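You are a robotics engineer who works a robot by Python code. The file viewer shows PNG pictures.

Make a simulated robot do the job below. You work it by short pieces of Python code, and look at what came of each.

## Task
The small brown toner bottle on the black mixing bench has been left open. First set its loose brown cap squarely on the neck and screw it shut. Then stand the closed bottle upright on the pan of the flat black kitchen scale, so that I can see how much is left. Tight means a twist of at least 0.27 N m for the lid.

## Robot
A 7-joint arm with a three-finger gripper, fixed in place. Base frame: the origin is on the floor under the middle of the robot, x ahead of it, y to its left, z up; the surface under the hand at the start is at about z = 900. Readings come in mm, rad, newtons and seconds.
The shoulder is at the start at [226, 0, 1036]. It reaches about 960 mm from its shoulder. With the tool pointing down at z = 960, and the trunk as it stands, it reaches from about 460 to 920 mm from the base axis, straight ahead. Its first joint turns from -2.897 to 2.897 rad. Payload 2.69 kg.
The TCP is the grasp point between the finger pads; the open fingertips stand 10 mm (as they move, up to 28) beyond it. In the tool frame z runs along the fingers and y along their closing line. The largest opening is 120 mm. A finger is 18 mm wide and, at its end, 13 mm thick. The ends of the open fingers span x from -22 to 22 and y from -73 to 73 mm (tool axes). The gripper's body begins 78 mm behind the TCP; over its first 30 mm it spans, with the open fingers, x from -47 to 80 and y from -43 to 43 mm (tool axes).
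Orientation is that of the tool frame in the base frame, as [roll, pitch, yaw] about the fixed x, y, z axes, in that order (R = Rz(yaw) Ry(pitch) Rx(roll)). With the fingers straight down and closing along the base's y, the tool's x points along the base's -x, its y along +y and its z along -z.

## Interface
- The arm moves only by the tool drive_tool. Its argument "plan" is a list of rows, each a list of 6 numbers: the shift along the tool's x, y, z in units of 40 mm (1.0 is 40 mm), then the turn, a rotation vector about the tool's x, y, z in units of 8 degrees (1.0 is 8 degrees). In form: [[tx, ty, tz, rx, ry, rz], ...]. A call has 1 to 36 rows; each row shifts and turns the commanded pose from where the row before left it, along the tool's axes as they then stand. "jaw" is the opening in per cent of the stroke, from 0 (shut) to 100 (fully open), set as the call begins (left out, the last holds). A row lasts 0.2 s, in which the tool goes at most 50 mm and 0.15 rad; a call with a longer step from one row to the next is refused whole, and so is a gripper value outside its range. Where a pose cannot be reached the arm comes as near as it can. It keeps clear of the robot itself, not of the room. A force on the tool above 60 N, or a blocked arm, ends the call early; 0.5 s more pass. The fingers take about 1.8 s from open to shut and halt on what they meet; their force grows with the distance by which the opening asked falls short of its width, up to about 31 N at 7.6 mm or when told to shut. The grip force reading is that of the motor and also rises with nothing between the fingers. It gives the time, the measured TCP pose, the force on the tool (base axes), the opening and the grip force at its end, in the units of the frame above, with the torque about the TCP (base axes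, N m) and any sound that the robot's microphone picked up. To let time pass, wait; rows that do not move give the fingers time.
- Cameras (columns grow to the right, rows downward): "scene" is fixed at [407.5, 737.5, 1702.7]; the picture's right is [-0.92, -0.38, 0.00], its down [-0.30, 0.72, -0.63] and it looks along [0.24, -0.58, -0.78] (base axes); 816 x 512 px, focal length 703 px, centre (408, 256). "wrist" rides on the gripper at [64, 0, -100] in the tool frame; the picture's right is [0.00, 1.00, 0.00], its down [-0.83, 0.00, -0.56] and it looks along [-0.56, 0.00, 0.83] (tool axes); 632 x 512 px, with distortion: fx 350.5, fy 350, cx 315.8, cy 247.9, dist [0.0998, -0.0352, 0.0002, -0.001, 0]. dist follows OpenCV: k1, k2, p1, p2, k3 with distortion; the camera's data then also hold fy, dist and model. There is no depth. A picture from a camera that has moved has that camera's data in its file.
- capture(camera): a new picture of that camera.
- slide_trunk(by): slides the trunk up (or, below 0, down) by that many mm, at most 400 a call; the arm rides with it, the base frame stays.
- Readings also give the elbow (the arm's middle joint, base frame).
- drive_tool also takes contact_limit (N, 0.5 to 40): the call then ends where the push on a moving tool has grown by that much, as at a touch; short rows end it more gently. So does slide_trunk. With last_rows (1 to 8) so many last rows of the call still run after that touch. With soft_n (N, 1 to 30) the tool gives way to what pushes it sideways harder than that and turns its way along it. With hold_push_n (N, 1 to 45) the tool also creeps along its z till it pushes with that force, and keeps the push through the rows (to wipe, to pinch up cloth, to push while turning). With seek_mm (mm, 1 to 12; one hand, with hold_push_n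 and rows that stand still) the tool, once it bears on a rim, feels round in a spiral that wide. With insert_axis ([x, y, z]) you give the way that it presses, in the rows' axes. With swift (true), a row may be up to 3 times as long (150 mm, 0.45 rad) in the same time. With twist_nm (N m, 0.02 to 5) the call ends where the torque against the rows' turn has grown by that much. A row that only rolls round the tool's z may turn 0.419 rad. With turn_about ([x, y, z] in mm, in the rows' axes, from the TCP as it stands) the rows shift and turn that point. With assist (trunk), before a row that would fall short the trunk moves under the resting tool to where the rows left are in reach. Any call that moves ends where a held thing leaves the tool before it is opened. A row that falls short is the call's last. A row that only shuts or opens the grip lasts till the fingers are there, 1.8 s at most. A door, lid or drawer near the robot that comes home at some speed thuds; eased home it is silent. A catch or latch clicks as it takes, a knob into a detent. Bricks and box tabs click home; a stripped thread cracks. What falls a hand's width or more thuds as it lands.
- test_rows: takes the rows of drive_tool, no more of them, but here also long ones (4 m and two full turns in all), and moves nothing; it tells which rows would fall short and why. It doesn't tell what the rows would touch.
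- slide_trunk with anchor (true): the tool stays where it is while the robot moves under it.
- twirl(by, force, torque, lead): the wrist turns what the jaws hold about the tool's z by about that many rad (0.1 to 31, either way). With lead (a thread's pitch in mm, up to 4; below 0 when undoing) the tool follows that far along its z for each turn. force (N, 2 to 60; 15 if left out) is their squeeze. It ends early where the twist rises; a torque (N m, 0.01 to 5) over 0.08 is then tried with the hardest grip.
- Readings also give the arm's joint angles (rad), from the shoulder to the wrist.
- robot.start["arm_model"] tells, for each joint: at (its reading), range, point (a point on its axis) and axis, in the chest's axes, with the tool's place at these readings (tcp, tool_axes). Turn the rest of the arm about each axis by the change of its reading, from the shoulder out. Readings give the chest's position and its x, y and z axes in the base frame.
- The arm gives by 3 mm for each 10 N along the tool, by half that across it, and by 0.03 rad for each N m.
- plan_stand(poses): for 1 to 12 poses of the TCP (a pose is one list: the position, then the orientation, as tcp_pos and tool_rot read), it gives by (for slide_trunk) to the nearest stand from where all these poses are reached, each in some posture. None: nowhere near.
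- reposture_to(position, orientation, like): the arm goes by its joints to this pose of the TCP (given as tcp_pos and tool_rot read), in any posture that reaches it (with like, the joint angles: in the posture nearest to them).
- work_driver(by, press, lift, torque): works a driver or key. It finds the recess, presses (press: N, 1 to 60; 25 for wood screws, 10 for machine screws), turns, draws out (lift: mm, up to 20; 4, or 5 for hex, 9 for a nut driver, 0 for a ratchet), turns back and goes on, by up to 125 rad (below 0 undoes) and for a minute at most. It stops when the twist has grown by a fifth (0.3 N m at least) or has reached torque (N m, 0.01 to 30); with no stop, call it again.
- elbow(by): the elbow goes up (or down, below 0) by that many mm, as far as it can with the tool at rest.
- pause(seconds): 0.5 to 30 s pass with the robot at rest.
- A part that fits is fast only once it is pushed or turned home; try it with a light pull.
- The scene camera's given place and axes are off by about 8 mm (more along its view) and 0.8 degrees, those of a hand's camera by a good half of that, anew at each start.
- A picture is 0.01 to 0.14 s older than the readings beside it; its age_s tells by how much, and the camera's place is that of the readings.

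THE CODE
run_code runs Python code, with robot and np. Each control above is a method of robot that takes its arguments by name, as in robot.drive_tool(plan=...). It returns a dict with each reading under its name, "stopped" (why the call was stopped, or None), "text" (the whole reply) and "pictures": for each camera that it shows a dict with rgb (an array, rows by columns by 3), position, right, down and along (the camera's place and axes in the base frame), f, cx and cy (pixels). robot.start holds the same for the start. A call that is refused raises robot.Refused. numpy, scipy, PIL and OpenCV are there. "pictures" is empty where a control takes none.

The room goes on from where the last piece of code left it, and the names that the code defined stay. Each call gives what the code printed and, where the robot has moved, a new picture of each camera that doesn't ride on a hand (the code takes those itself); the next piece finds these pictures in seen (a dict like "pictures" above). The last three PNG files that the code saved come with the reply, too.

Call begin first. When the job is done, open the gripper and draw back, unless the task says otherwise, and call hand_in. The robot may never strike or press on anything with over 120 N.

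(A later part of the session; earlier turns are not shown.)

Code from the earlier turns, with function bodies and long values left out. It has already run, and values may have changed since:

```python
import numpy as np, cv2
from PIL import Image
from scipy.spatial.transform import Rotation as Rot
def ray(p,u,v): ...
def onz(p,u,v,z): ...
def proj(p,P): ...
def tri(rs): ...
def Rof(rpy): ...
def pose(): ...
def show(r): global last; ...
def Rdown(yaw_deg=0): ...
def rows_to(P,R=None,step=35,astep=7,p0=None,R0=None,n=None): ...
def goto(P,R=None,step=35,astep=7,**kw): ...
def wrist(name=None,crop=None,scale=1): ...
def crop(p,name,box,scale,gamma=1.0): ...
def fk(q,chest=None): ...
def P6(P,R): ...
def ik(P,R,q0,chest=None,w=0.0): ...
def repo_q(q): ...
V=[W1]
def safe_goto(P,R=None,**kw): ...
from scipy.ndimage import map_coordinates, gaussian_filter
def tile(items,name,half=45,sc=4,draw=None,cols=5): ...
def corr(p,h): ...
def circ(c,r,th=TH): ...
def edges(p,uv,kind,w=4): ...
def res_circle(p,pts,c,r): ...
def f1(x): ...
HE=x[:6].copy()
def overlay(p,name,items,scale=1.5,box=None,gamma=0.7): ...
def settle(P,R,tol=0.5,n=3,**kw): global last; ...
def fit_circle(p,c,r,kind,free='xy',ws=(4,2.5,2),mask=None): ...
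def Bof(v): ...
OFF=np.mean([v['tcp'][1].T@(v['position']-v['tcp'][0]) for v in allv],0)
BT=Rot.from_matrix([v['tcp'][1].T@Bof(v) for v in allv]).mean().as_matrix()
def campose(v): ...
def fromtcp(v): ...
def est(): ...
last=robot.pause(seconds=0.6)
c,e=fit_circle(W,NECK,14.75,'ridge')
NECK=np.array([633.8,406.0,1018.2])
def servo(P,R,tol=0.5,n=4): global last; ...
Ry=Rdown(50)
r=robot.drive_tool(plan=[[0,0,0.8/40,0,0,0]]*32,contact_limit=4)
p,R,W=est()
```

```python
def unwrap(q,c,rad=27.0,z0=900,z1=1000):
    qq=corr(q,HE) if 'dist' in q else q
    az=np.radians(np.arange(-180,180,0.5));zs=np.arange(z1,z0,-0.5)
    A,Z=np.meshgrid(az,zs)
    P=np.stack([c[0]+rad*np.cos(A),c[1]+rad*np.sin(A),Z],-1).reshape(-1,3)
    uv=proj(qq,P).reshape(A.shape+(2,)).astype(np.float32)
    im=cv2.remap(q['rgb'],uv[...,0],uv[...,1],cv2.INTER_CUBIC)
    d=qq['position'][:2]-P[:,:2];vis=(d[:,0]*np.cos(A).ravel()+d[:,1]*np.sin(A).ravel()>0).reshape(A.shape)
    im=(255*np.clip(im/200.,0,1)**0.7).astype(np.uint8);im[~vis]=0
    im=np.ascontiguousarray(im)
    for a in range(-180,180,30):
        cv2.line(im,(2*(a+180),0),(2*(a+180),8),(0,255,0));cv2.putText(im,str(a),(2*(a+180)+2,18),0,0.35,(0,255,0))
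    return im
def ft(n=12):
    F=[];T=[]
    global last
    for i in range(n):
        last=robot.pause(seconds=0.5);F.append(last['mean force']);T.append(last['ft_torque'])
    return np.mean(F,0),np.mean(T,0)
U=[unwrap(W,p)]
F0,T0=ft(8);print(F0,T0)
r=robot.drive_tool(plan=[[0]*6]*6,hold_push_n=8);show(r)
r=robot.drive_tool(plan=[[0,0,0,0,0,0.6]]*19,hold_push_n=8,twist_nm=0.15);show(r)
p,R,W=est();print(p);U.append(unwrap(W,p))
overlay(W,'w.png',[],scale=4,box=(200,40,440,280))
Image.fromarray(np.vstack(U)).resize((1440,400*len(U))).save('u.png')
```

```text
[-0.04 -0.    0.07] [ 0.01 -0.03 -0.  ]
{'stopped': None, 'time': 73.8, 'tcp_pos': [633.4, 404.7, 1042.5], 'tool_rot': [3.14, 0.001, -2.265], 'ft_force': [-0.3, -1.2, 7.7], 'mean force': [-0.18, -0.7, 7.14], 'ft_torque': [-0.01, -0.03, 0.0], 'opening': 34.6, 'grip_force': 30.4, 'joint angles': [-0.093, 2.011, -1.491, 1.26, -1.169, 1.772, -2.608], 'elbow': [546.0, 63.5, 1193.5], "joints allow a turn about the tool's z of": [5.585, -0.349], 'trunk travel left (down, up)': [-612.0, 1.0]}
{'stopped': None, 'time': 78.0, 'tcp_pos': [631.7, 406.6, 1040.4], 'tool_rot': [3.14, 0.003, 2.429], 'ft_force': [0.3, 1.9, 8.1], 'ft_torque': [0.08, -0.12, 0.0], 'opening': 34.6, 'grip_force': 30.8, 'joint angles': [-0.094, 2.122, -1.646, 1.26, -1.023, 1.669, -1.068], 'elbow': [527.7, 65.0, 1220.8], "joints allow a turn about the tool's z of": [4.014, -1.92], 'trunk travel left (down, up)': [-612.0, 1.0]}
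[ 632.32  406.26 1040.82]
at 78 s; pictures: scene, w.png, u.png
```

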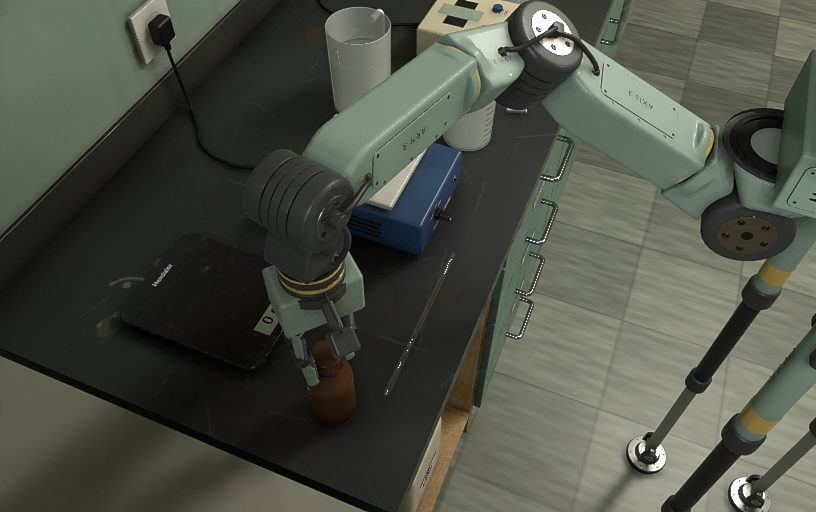

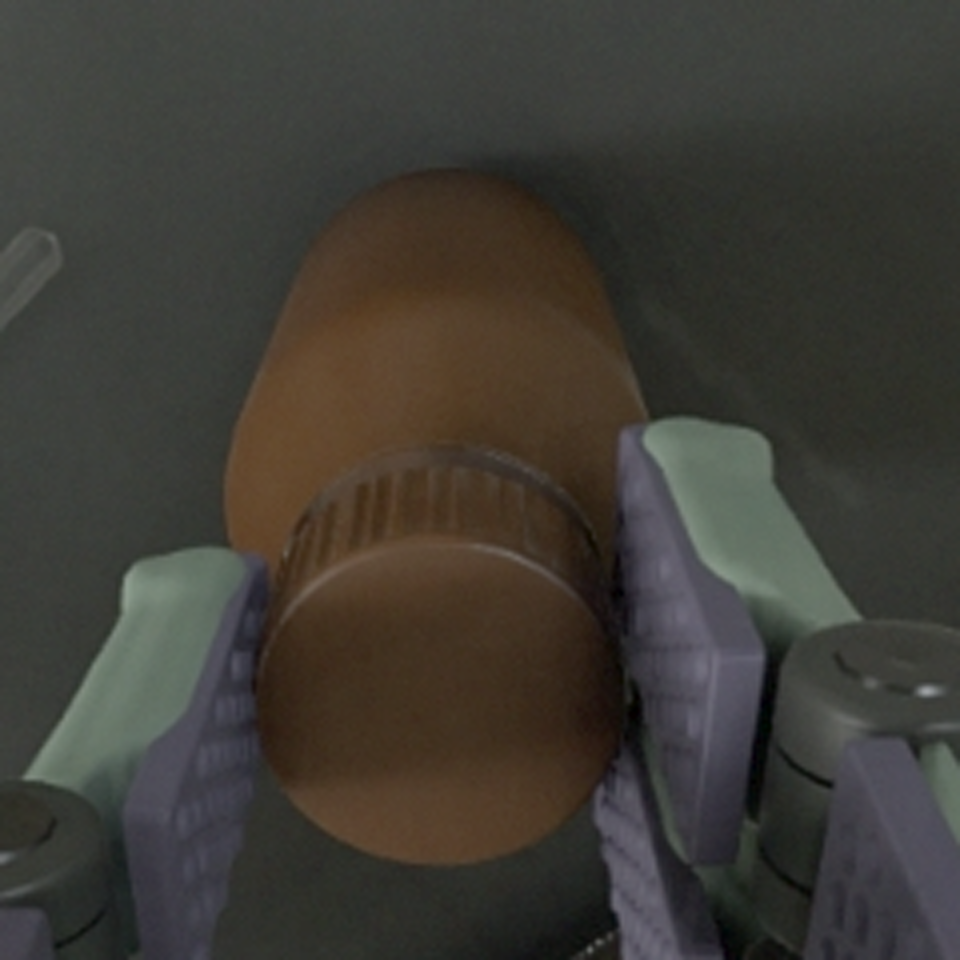

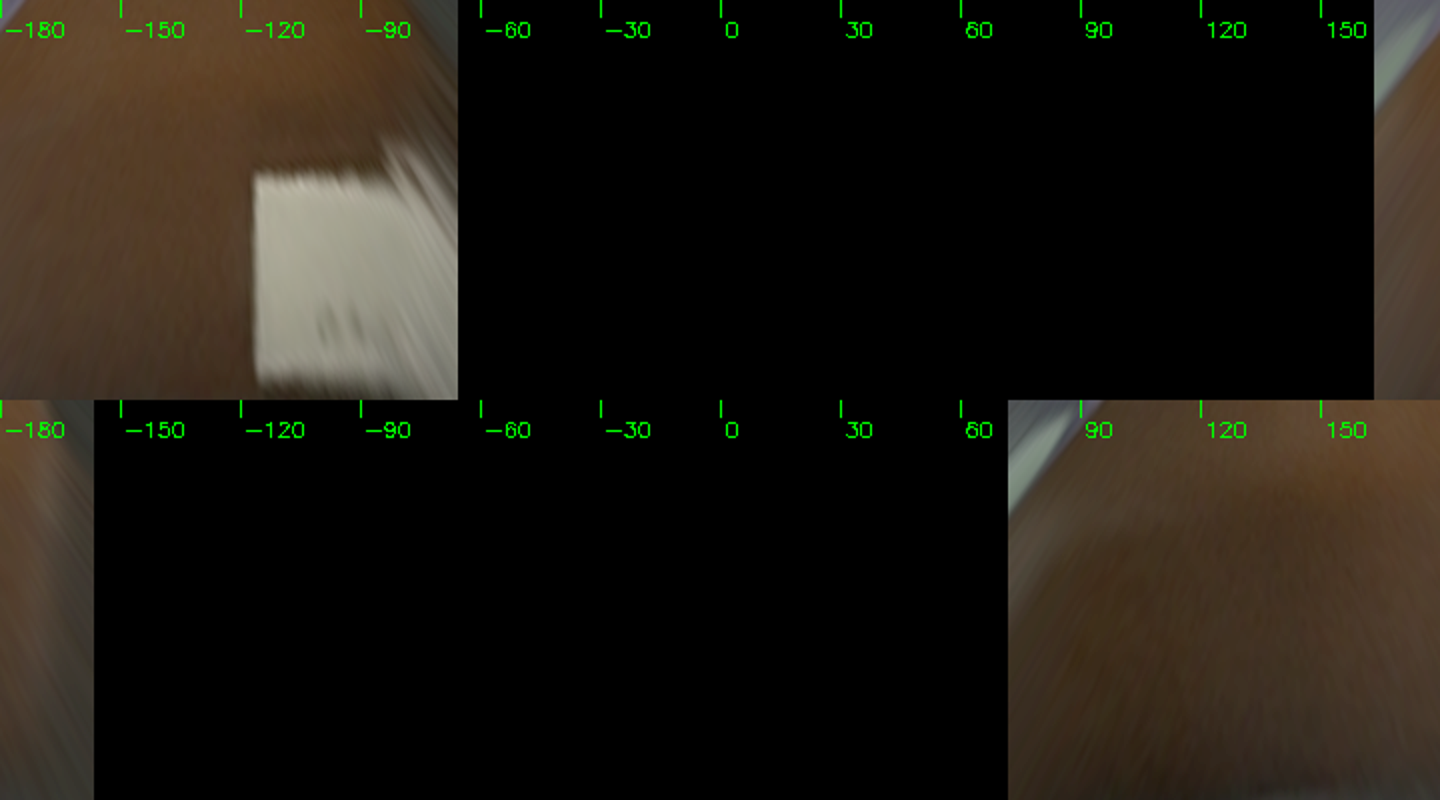

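```python
r=robot.drive_tool(plan=[[0,0,0,0,0,0.6]]*23,hold_push_n=10,twist_nm=0.12);show(r)
p,R,W=est();print(p);U.append(unwrap(W,p))
overlay(W,'w.png',[],scale=4,box=(200,40,440,280))
Image.fromarray(np.vstack(U)).resize((1440,300*len(U))).save('u.png')
```

```text
{'stopped': None, 'time': 83.3, 'tcp_pos': [633.3, 405.0, 1039.9], 'tool_rot': [3.141, 0.0, 0.499], 'ft_force': [3.2, -0.5, 8.9], 'ft_torque': [-0.04, -0.06, 0.05], 'opening': 34.6, 'grip_force': 31.0, 'joint angles': [-0.103, 2.182, -1.738, 1.258, -0.941, 1.616, 0.822], 'elbow': [518.6, 60.9, 1235.8], "joints allow a turn about the tool's z of": [2.094, -3.84], 'trunk travel left (down, up)': [-612.0, 1.0]}
[ 632.86  405.57 1039.83]
at 84 s; pictures: scene, w.png, u.png
```

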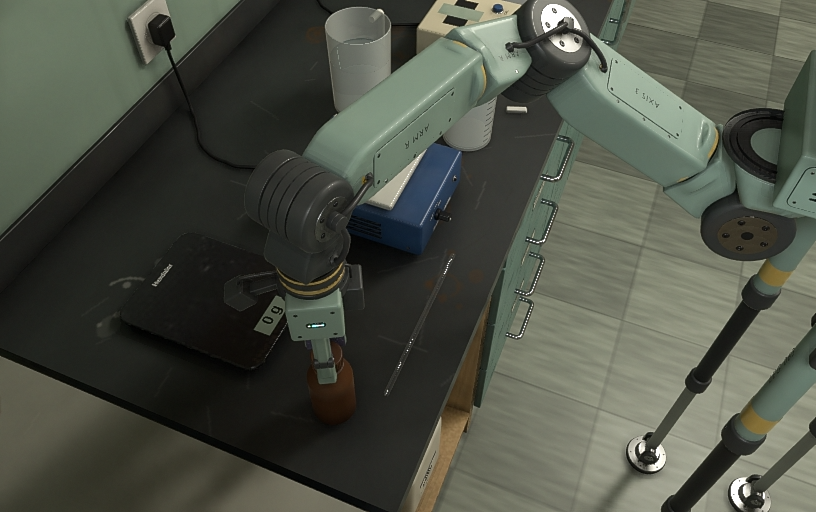

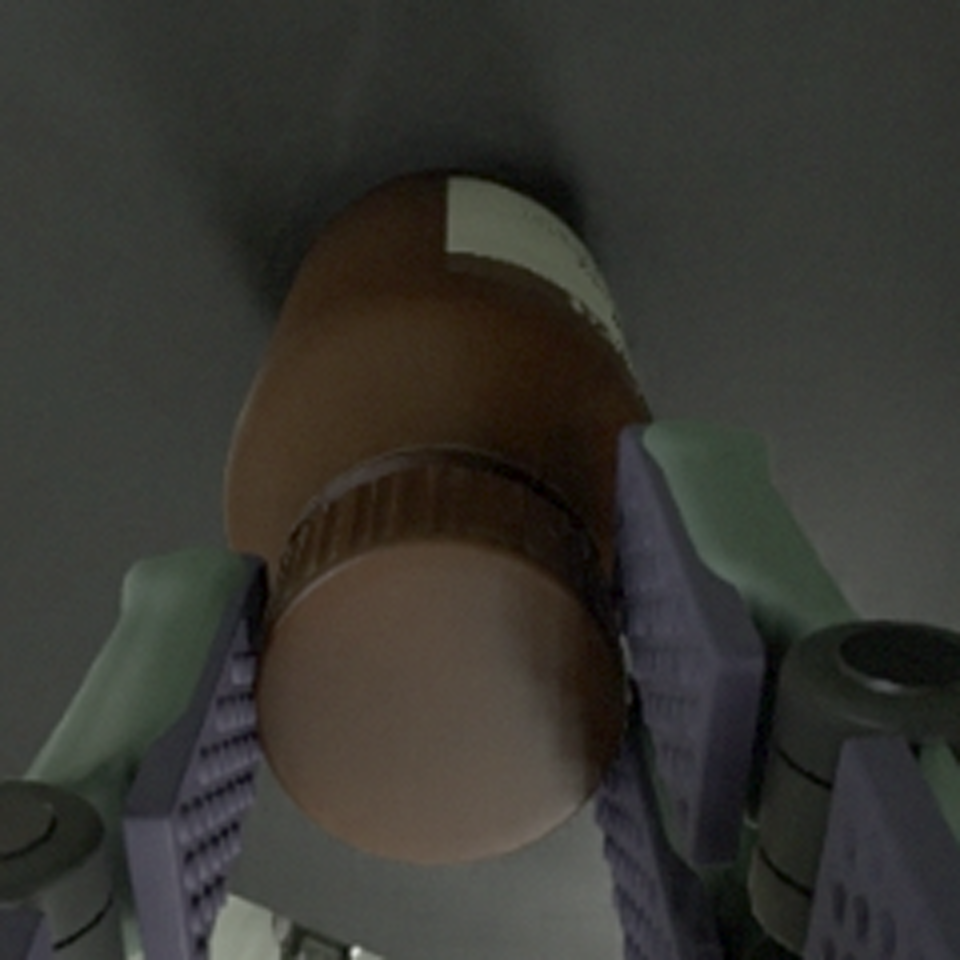

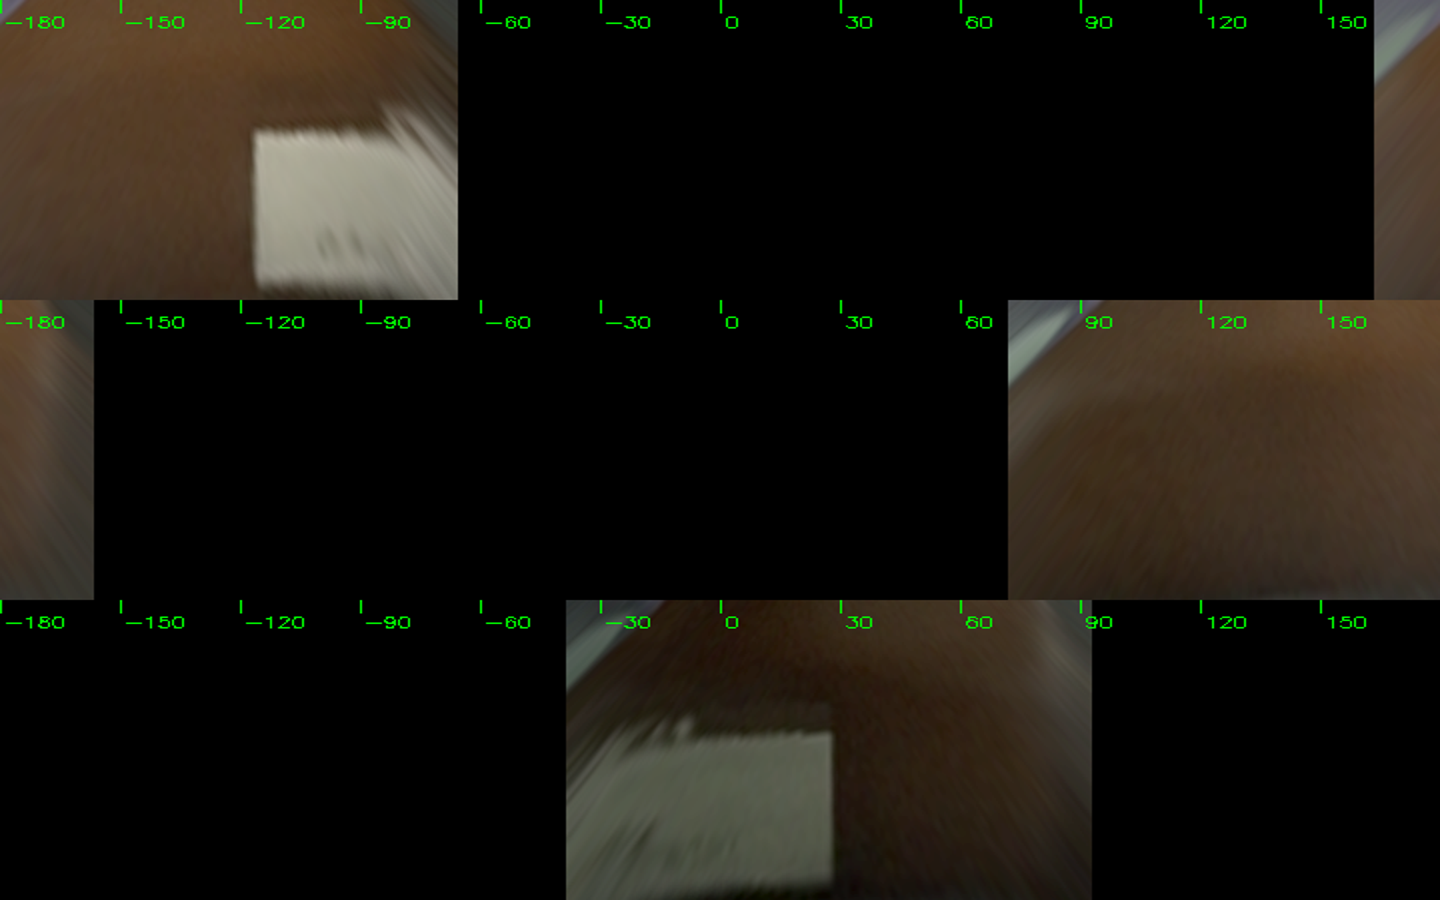

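```python
print('check earlier label edge');U0=[unwrap(V[8],NECK),unwrap(V[7],NECK)]
r=robot.drive_tool(plan=[[0,0,0,0,0,0.4]]*32,hold_push_n=14,twist_nm=0.12);show(r)
p,R,W=est();print(p);U.append(unwrap(W,p))
overlay(W,'w.png',[],scale=4,box=(200,40,440,280))
Image.fromarray(np.vstack(U0+U[-2:])).resize((1440,300*4)).save('u.png')
```

```text
check earlier label edge
{'stopped': None, 'time': 92.9, 'tcp_pos': [632.2, 405.5, 1038.8], 'tool_rot': [3.142, -0.001, -1.288], 'ft_force': [0.2, -0.5, 13.6], 'ft_torque': [0.13, 0.03, 0.09], 'opening': 34.6, 'grip_force': 31.3, 'joint angles': [-0.103, 2.185, -1.744, 1.262, -0.935, 1.614, 2.613], 'elbow': [516.2, 65.2, 1239.4], "joints allow a turn about the tool's z of": [0.349, -5.76], 'trunk travel left (down, up)': [-612.0, 1.0]}
[ 631.76  406.45 1038.99]
at 93 s; pictures: scene, w.png, u.png
```

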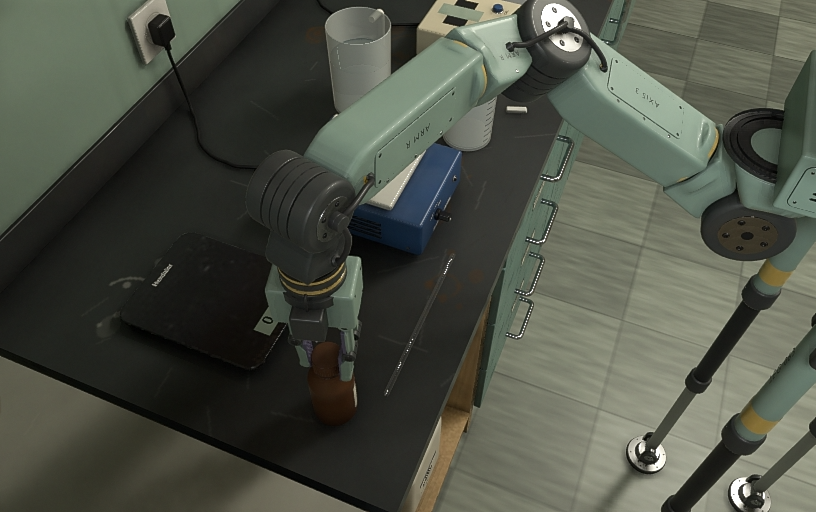

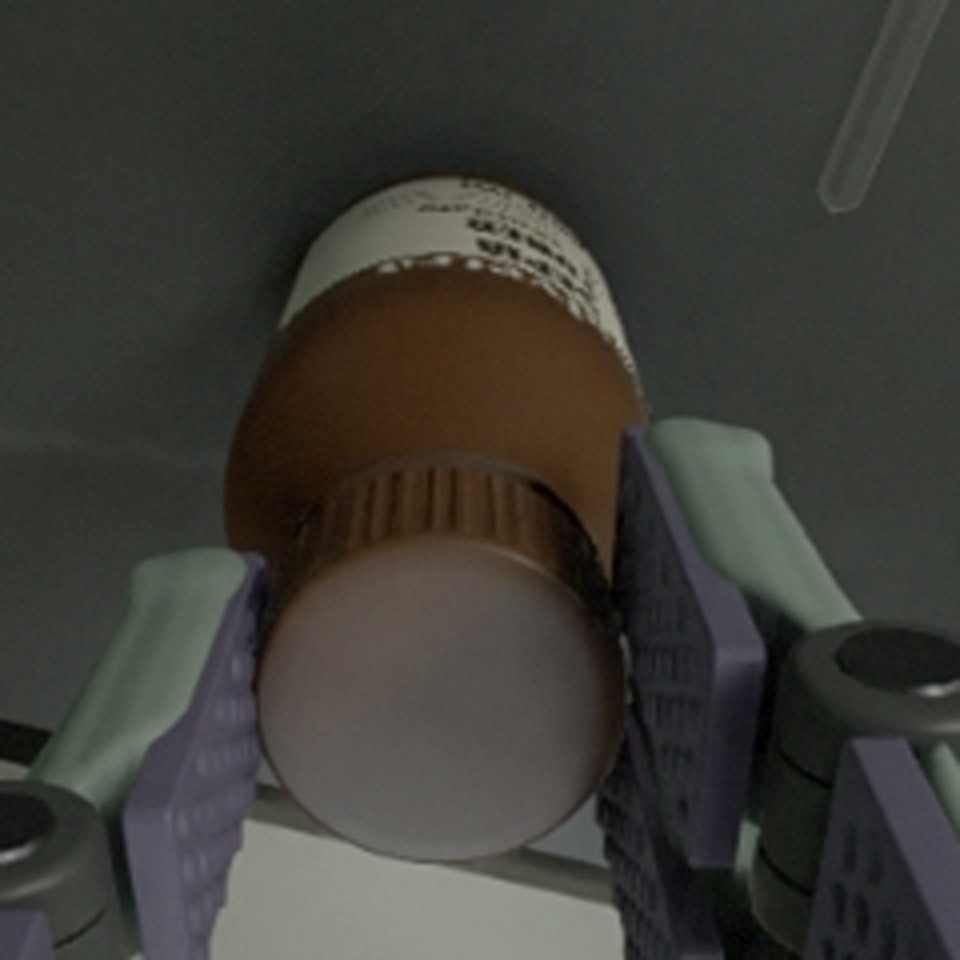

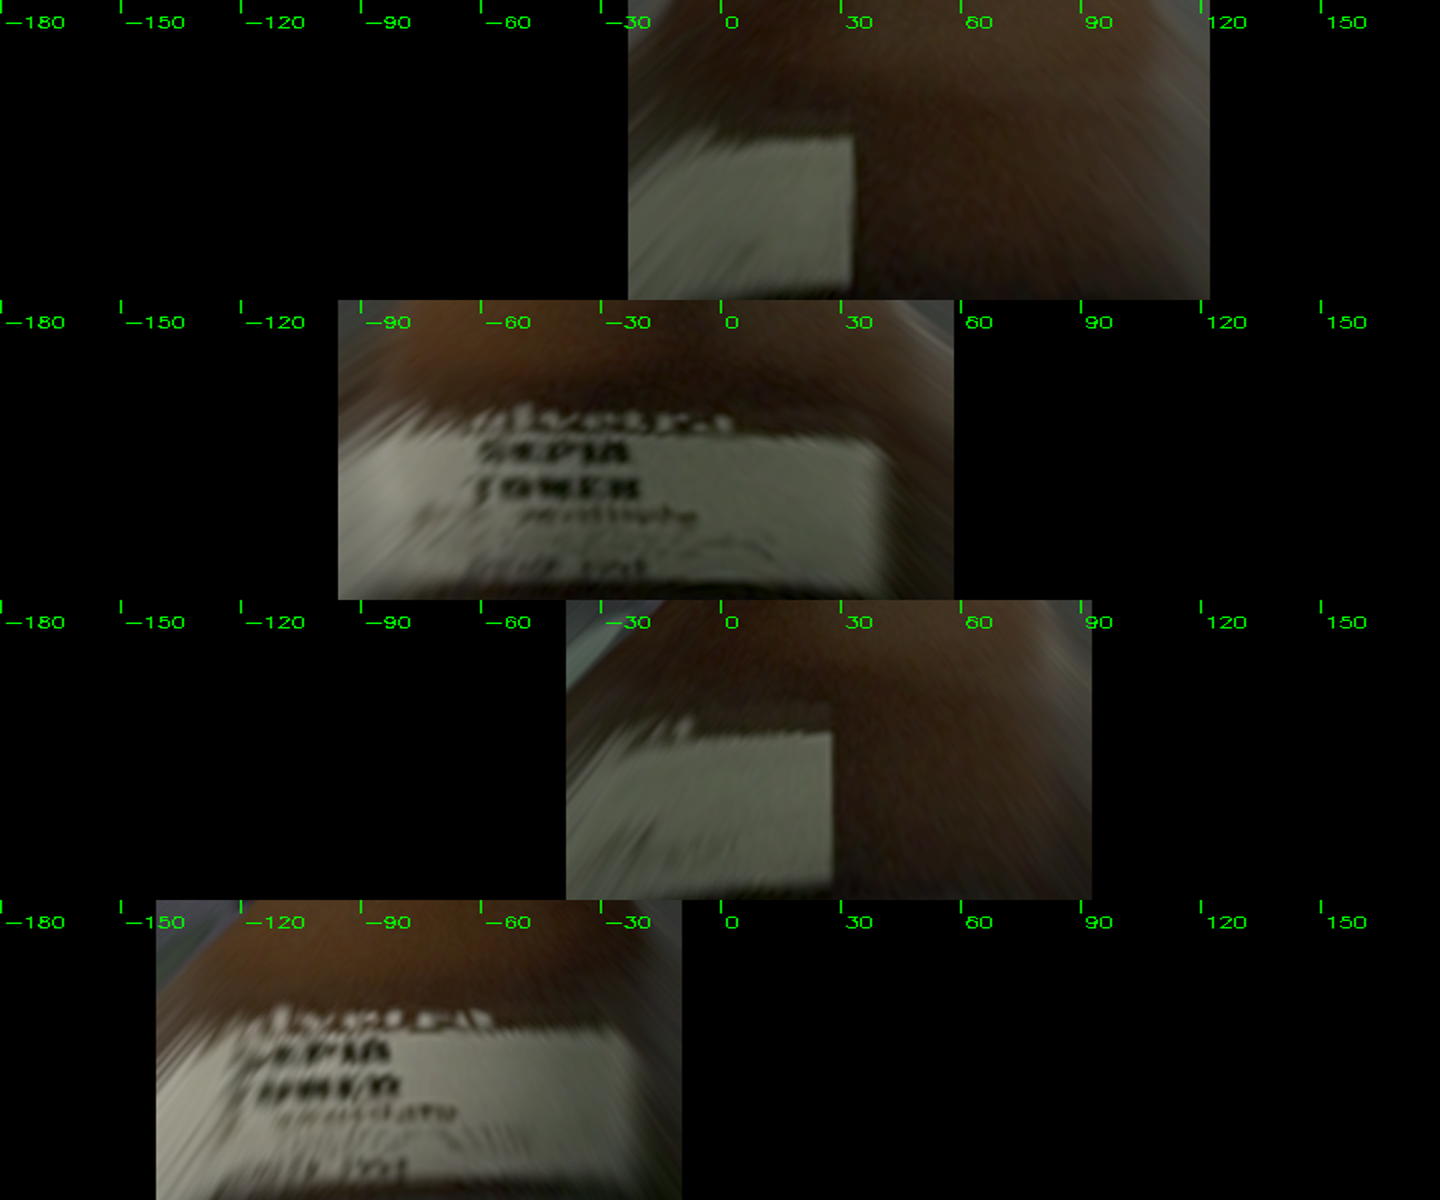

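```python
F,T=ft(25);print(F,T*1000,'zero',T0*1000)
print(last['tcp_pos'],last['tool_rot'])
```

```text
[-0.82 -0.26 13.23] [-18.8  36.   -4. ] zero [ 12.5  -25.    -1.25]
[632.2, 405.3, 1038.7] [-3.139, 0.003, -1.289]
at 106 s; pictures: scene
```

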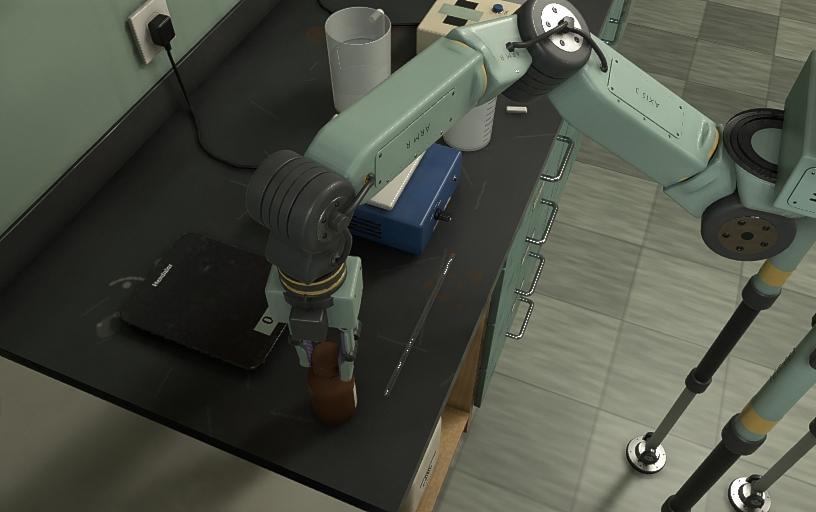

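```python
r=robot.drive_tool(plan=[[0,0,-1.0/40,0,0,0]]*4+[[0]*6]*3);show(r)
r=robot.drive_tool(plan=[[0]*6]*5,jaw=46);show(r)
p,R,W=est();print(p)
c,e=fit_circle(W,p+R@np.array([0,0.25,17.0]),17.56,'edge');print('cap',c,e)
r=robot.drive_tool(plan=[[0,0,-3/40,0,0,0]]+[[0,0,0,0,0,-1]]*34);show(r)
p,R,W=est();print(p)
c2,e=fit_circle(W,c,17.56,'edge');print('cap',c2,e)
overlay(W,'w.png',[(circ(c2,17.56),(0,255,0))],scale=4,box=(200,40,440,280))
Image.fromarray(unwrap(W,c2)).resize((1440,400)).save('u.png')
```

```text
{'stopped': None, 'time': 107.6, 'tcp_pos': [632.5, 405.2, 1038.8], 'tool_rot': [3.141, 0.003, -1.289], 'ft_force': [-1.4, 0.2, 7.9], 'mean force': [-1.52, 0.64, 7.6], 'ft_torque': [0.02, 0.03, 0.01], 'opening': 34.6, 'grip_force': 30.9, 'joint angles': [-0.087, 2.084, -1.595, 1.265, -1.068, 1.696, 2.669], 'elbow': [537.7, 62.4, 1209.3], "joints allow a turn about the tool's z of": [0.349, -5.76], 'trunk travel left (down, up)': [-612.0, 1.0]}
{'stopped': None, 'time': 110.3, 'tcp_pos': [632.6, 405.3, 1038.9], 'tool_rot': [3.139, 0.003, -1.29], 'ft_force': [-0.2, -0.2, 0.1], 'mean force': [-0.09, 0.16, 0.03], 'ft_torque': [-0.01, -0.02, -0.02], 'opening': 54.8, 'grip_force': 0.0, 'joint angles': [-0.087, 2.086, -1.595, 1.265, -1.066, 1.696, 2.669], 'elbow': [535.4, 61.6, 1212.5], "joints allow a turn about the tool's z of": [0.349, -5.76], 'trunk travel left (down, up)': [-612.0, 1.0]}
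[ 632.51  406.2  1038.73]
cap [ 631.84  405.75 1021.73] 0.578383644559178
{'stopped': None, 'time': 117.7, 'tcp_pos': [633.3, 405.2, 1037.5], 'tool_rot': [3.14, -0.001, -2.826], 'ft_force': [0.5, -0.5, -0.7], 'ft_torque': [-0.01, 0.0, 0.05], 'opening': 54.8, 'grip_force': 0.0, 'joint angles': [-0.11, 1.899, -1.349, 1.264, -1.312, 1.873, -2.007], 'elbow': [559.6, 72.8, 1156.5], "joints allow a turn about the tool's z of": [5.061, -0.873], 'trunk travel left (down, up)': [-612.0, 1.0]}
[ 633.09  406.08 1038.02]
cap [ 631.29  406.87 1021.73] 0.563708797256272
at 118 s; pictures: scene, w.png, u.png
```

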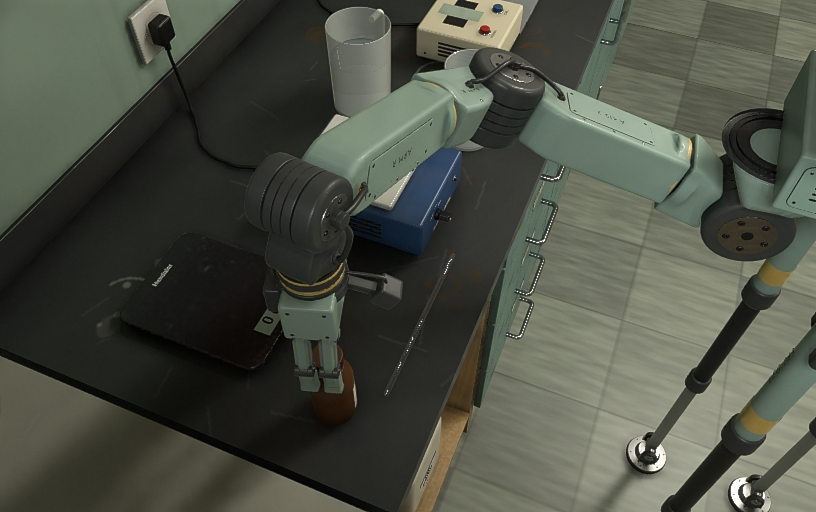

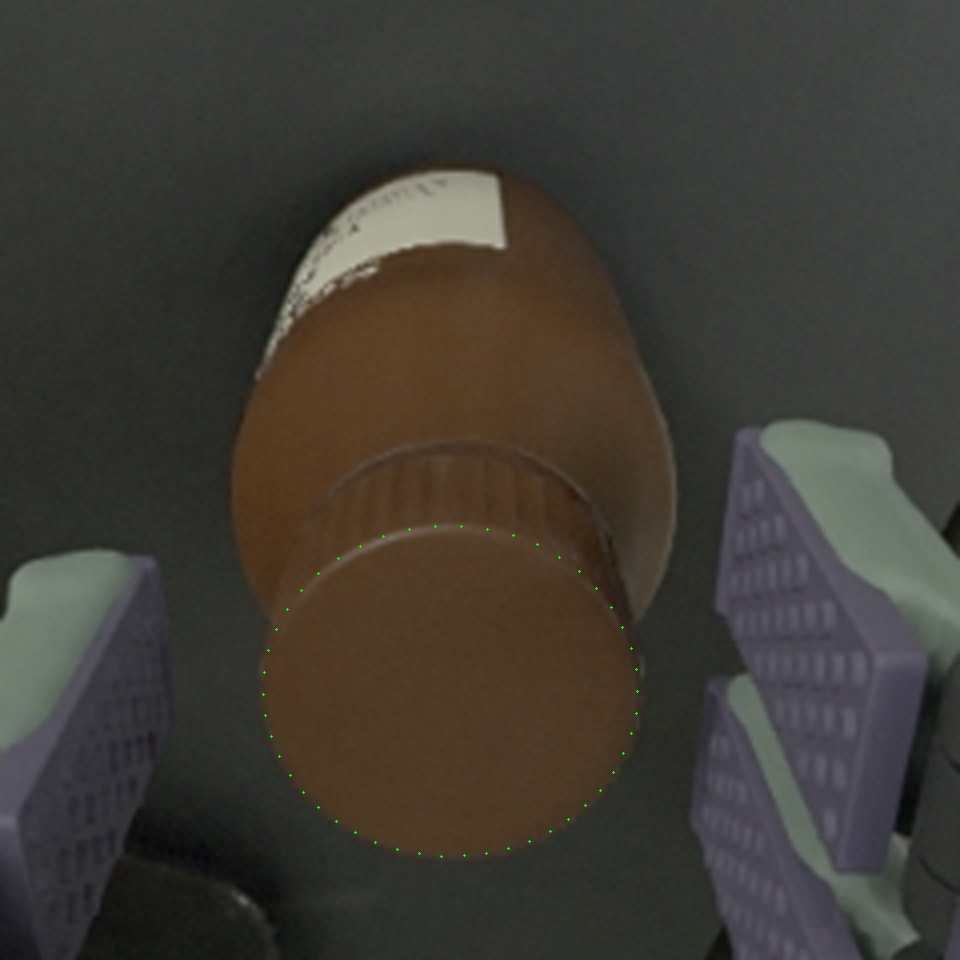

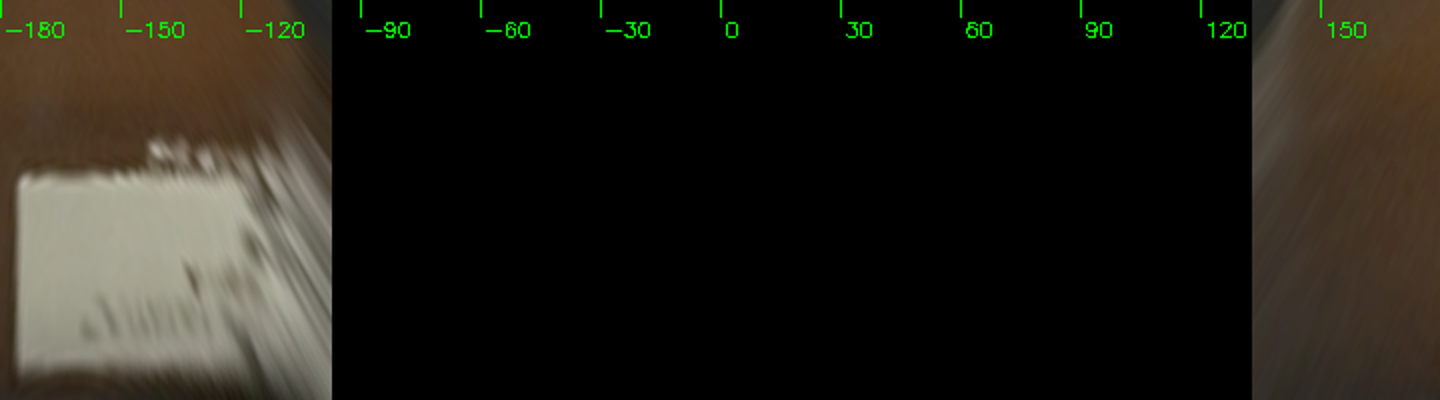

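```python
Ry=Rdown(np.degrees(-2.826)+180)
p,R,W=servo([631.7,406.2,1038.8],Ry,tol=0.6)
r=robot.drive_tool(plan=[[0]*6]*4,jaw=33)
r=robot.drive_tool(plan=[[0]*6]*6,jaw=0);show(r)
def relimg():
    w=wrist();im=w['rgb'][70:270,245:375]
    return w,np.ascontiguousarray(cv2.resize((255*np.clip(im/200.,0,1)**0.7).astype(np.uint8),None,fx=4,fy=4,interpolation=cv2.INTER_CUBIC))
def label_rel(w):
    # azimuth of label edge about tool axis, in tool frame (deg, + = label moves left)
    p,R=campose(w);q=corr(w,HE)
    az=np.radians(np.arange(-50,50,0.25));out=[]
    for d in (90,100,110,120):
        P=p+(R@np.stack([27*np.cos(az),-27*np.sin(az),0*az+d])).T
        uv=proj(q,P);v=map_coordinates(w['rgb'][...,1].astype(float),[uv[:,1],uv[:,0]],order=1)
        g=np.gradient(gaussian_filter(v,3));out.append(np.degrees(az[np.argmax(g)]))
    return np.array(out)
w,i0=relimg();print('rel',label_rel(w));IM=[i0]
r=robot.drive_tool(plan=[[0]*6]*12,hold_push_n=28);show(r)
w,i1=relimg();print('rel',label_rel(w));IM.append(i1)
r=robot.drive_tool(plan=[[0,0,0,0,0,0.25]]*20,hold_push_n=28,twist_nm=0.32);show(r)
w,i2=relimg();print('rel',label_rel(w));IM.append(i2)
Image.fromarray(np.hstack(IM)).save('u.png')
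```

```text
err [-1.45  0.14  0.78] [-0.08 -0.51 -1.56]
  err [-0.95  0.34 -0.23] [-1.22  1.38 -3.81]
  err [ 0.4   0.29 -0.51] [0.02 0.68 5.36]
{'stopped': None, 'time': 123.1, 'tcp_pos': [631.0, 406.0, 1039.1], 'tool_rot': [-3.14, -0.002, -2.821], 'ft_force': [-0.4, -0.5, -0.5], 'mean force': [0.09, -0.31, 0.04], 'ft_torque': [-0.04, 0.01, -0.02], 'opening': 34.9, 'grip_force': 30.9, 'joint angles': [-0.11, 1.901, -1.346, 1.269, -1.309, 1.874, -2.007], 'elbow': [558.8, 71.3, 1157.1], "joints allow a turn about the tool's z of": [5.061, -0.873], 'trunk travel left (down, up)': [-612.0, 1.0]}
rel [-14.75 -14.75 -14.5  -14.75]
{'stopped': None, 'time': 125.7, 'tcp_pos': [629.6, 404.9, 1039.3], 'tool_rot': [3.139, 0.008, -2.819], 'ft_force': [1.7, 0.4, 28.1], 'mean force': [2.49, 0.22, 24.58], 'ft_torque': [-0.1, 0.05, 0.02], 'opening': 34.9, 'grip_force': 30.6, 'joint angles': [-0.106, 1.897, -1.346, 1.276, -1.314, 1.868, -2.004], 'elbow': [558.4, 68.8, 1157.8], "joints allow a turn about the tool's z of": [5.061, -0.873], 'trunk travel left (down, up)': [-612.0, 1.0]}
rel [-14.5  -14.75 -14.5  -14.5 ]
{'stopped': None, 'time': 131.3, 'tcp_pos': [629.0, 405.0, 1038.8], 'tool_rot': [3.14, 0.003, 2.774], 'ft_force': [1.4, -0.8, 29.0], 'ft_torque': [-0.18, -0.09, 0.19], 'opening': 34.9, 'grip_force': 30.9, 'joint angles': [-0.101, 1.934, -1.395, 1.276, -1.265, 1.834, -1.323], 'elbow': [553.4, 66.8, 1167.5], "joints allow a turn about the tool's z of": [4.363, -1.571], 'trunk travel left (down, up)': [-612.0, 1.0]}
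rel [-9.75 -9.5  -9.5  -9.5 ]
at 132 s; pictures: scene, u.png
```

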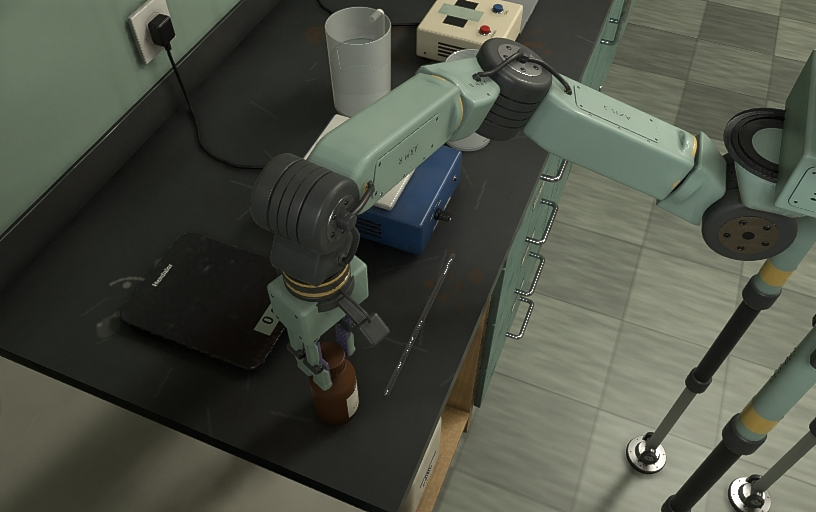

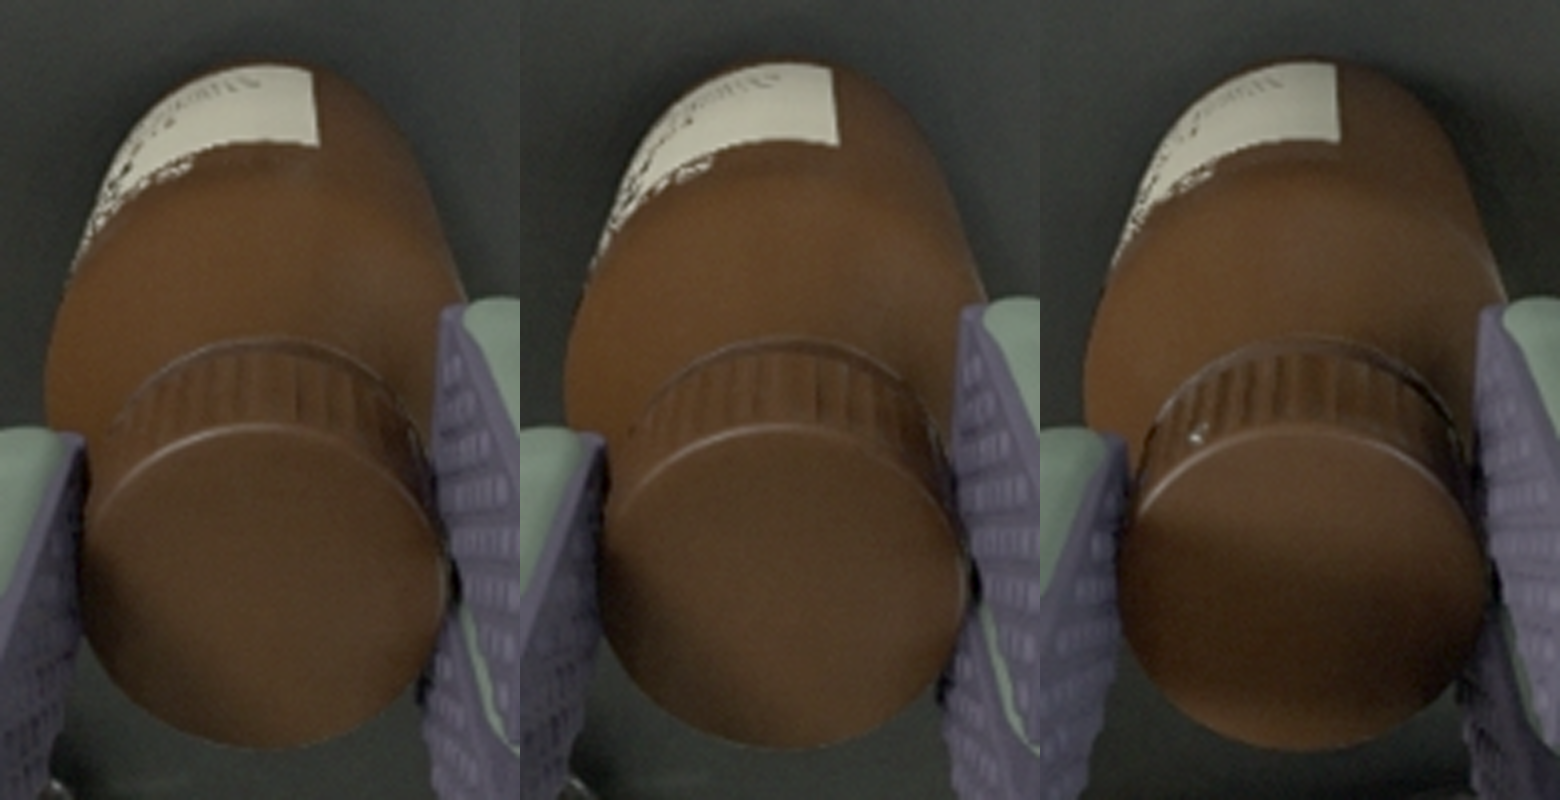

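```python
r=robot.drive_tool(plan=[[0]*6]*14,hold_push_n=45);show(r)
w,i1=relimg();print('rel',label_rel(w));IM=[i2,i1]
if not r['stopped']:
    for k in range(3):
        r=robot.drive_tool(plan=[[0,0,0,0,0,0.25]]*6,hold_push_n=45,twist_nm=0.4);last=r
        w,i3=relimg();print(r['stopped'],r['tcp_pos'],r['ft_force'],r['ft_torque'],r['opening'],'rel',label_rel(w),r.get('sound'))
        if r['stopped']:break
    IM.append(i3)
Image.fromarray(np.hstack(IM)).save('u.png')
```

```text
{'stopped': None, 'time': 134.6, 'tcp_pos': [628.8, 405.0, 1038.6], 'tool_rot': [3.135, 0.005, 2.768], 'ft_force': [1.5, -1.3, 44.1], 'mean force': [1.84, -1.18, 43.54], 'ft_torque': [-0.14, -0.05, 0.03], 'opening': 34.9, 'grip_force': 31.2, 'joint angles': [-0.099, 1.932, -1.395, 1.279, -1.269, 1.829, -1.314], 'elbow': [553.4, 66.8, 1167.5], "joints allow a turn about the tool's z of": [4.363, -1.745], 'trunk travel left (down, up)': [-612.0, 1.0]}
rel [-9.  -8.5 -8.5 -8.5]
None [628.8, 405.6, 1032.8] [0.6, -0.8, 43.5] [-0.23, 0.0, 0.29] 34.9 rel [0.5  0.75 1.   1.25] None
None [628.7, 405.2, 1032.3] [1.2, -0.9, 44.5] [-0.24, -0.01, 0.33] 34.9 rel [2.   2.   2.25 2.5 ] None
None [628.0, 404.3, 1031.9] [0.1, -3.0, 43.2] [-0.32, 0.06, 0.3] 34.9 rel [3.   3.   3.25 3.25] None
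at 142 s; pictures: scene, u.png
```

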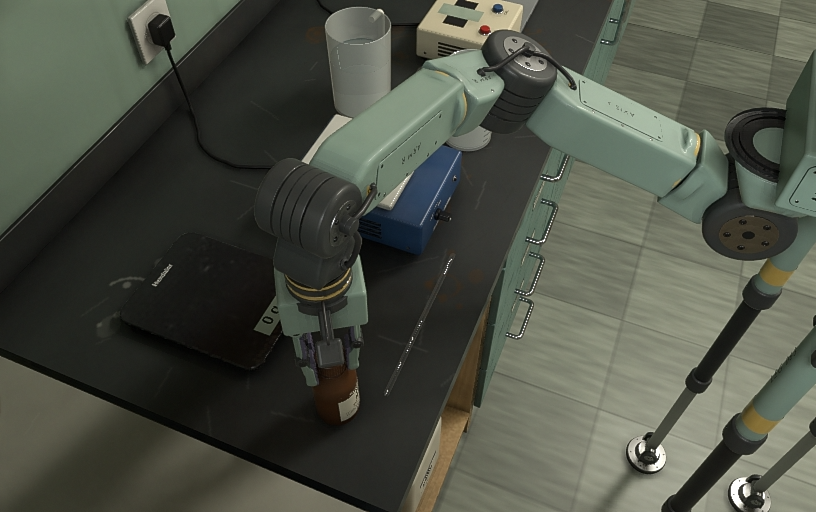

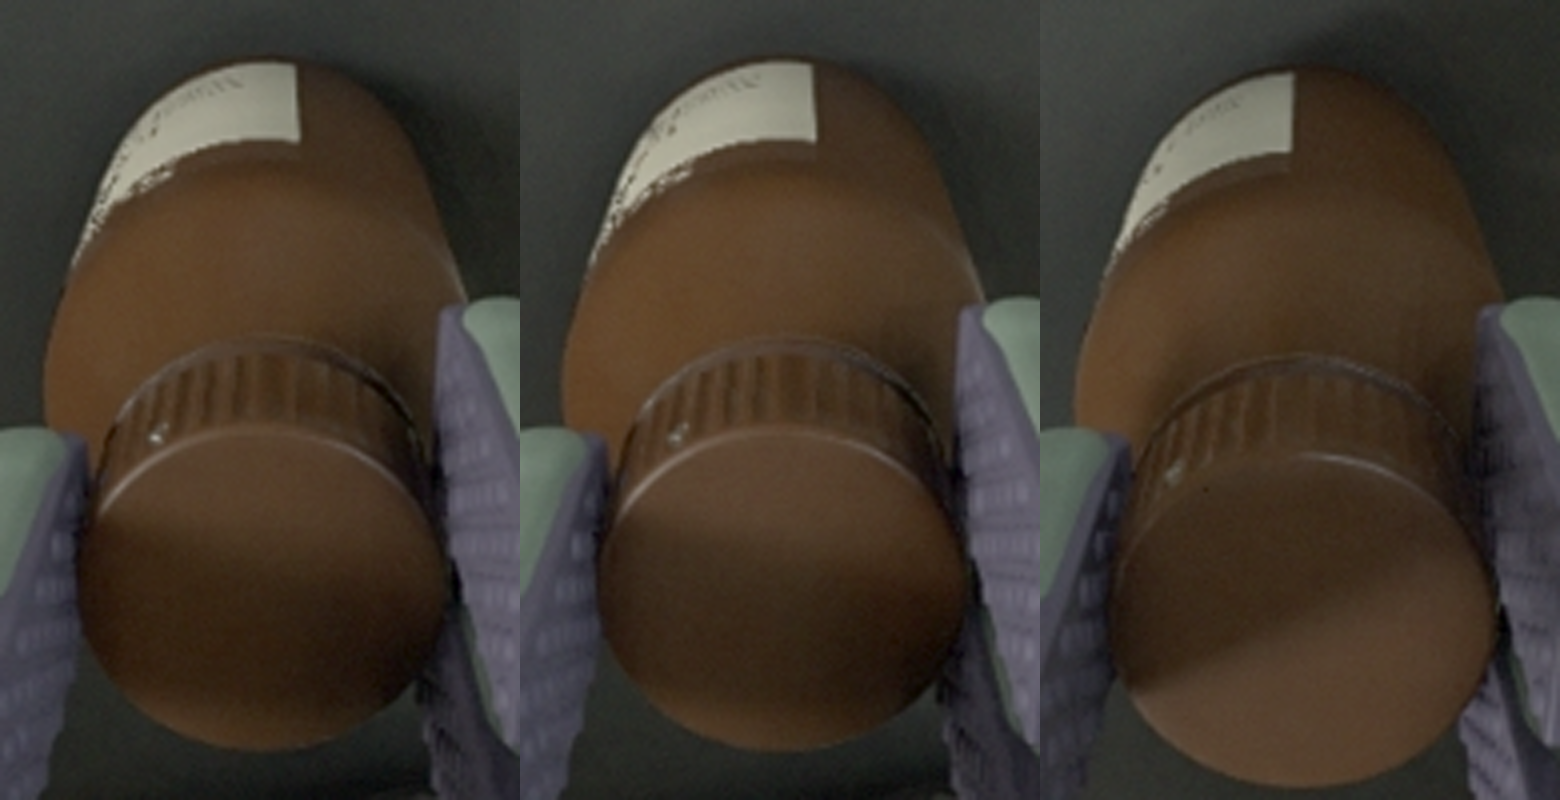

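```python
Wslip=w
r=robot.drive_tool(plan=[[0]*6]*16,hold_push_n=2);show(r)
w,i4=relimg();print('rel',label_rel(w))
r=robot.drive_tool(plan=[[0]*6]*5,jaw=46);show(r)
r=robot.drive_tool(plan=[[0,0,-2.2/40,0,0,0]]*3+[[0]*6]*3);show(r)
w,i5=relimg();print('rel',label_rel(w))
Image.fromarray(np.hstack([i2,i4,i5])).save('u.png')
crop(robot.capture(camera='scene')['pictures']['scene'],'s.png',(270,290,390,440),6,0.7)
```

```text
{'stopped': None, 'time': 145.2, 'tcp_pos': [630.9, 405.7, 1031.9], 'tool_rot': [3.139, -0.004, 2.138], 'ft_force': [-1.4, -1.3, 2.3], 'mean force': [-1.11, -0.66, 6.0], 'ft_torque': [-0.02, 0.05, 0.0], 'opening': 34.9, 'grip_force': 30.4, 'joint angles': [-0.087, 1.965, -1.445, 1.288, -1.218, 1.787, -0.698], 'elbow': [552.7, 64.1, 1174.1], "joints allow a turn about the tool's z of": [3.665, -2.269], 'trunk travel left (down, up)': [-612.0, 1.0]}
rel [2.25 2.5  2.5  2.5 ]
{'stopped': None, 'time': 146.8, 'tcp_pos': [631.4, 406.6, 1031.6], 'tool_rot': [3.139, -0.004, 2.138], 'ft_force': [0.5, 0.1, -0.5], 'mean force': [0.02, -0.14, 0.26], 'ft_torque': [0.02, -0.03, -0.04], 'opening': 55.0, 'grip_force': 0.1, 'joint angles': [-0.089, 1.963, -1.447, 1.286, -1.22, 1.787, -0.7], 'elbow': [553.3, 65.2, 1175.4], "joints allow a turn about the tool's z of": [3.665, -2.269], 'trunk travel left (down, up)': [-612.0, 1.0]}
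{'stopped': None, 'time': 148.1, 'tcp_pos': [631.0, 405.6, 1036.6], 'tool_rot': [3.139, -0.002, 2.138], 'ft_force': [-0.4, -0.7, 0.1], 'mean force': [-0.04, 0.21, -0.06], 'ft_torque': [0.0, 0.01, -0.03], 'opening': 55.0, 'grip_force': 0.0, 'joint angles': [-0.093, 1.97, -1.443, 1.274, -1.215, 1.796, -0.703], 'elbow': [551.8, 64.1, 1180.9], "joints allow a turn about the tool's z of": [3.665, -2.269], 'trunk travel left (down, up)': [-612.0, 1.0]}
rel [4.75 4.5  4.5  4.5 ]
at 148 s; pictures: scene, u.png, s.png
```

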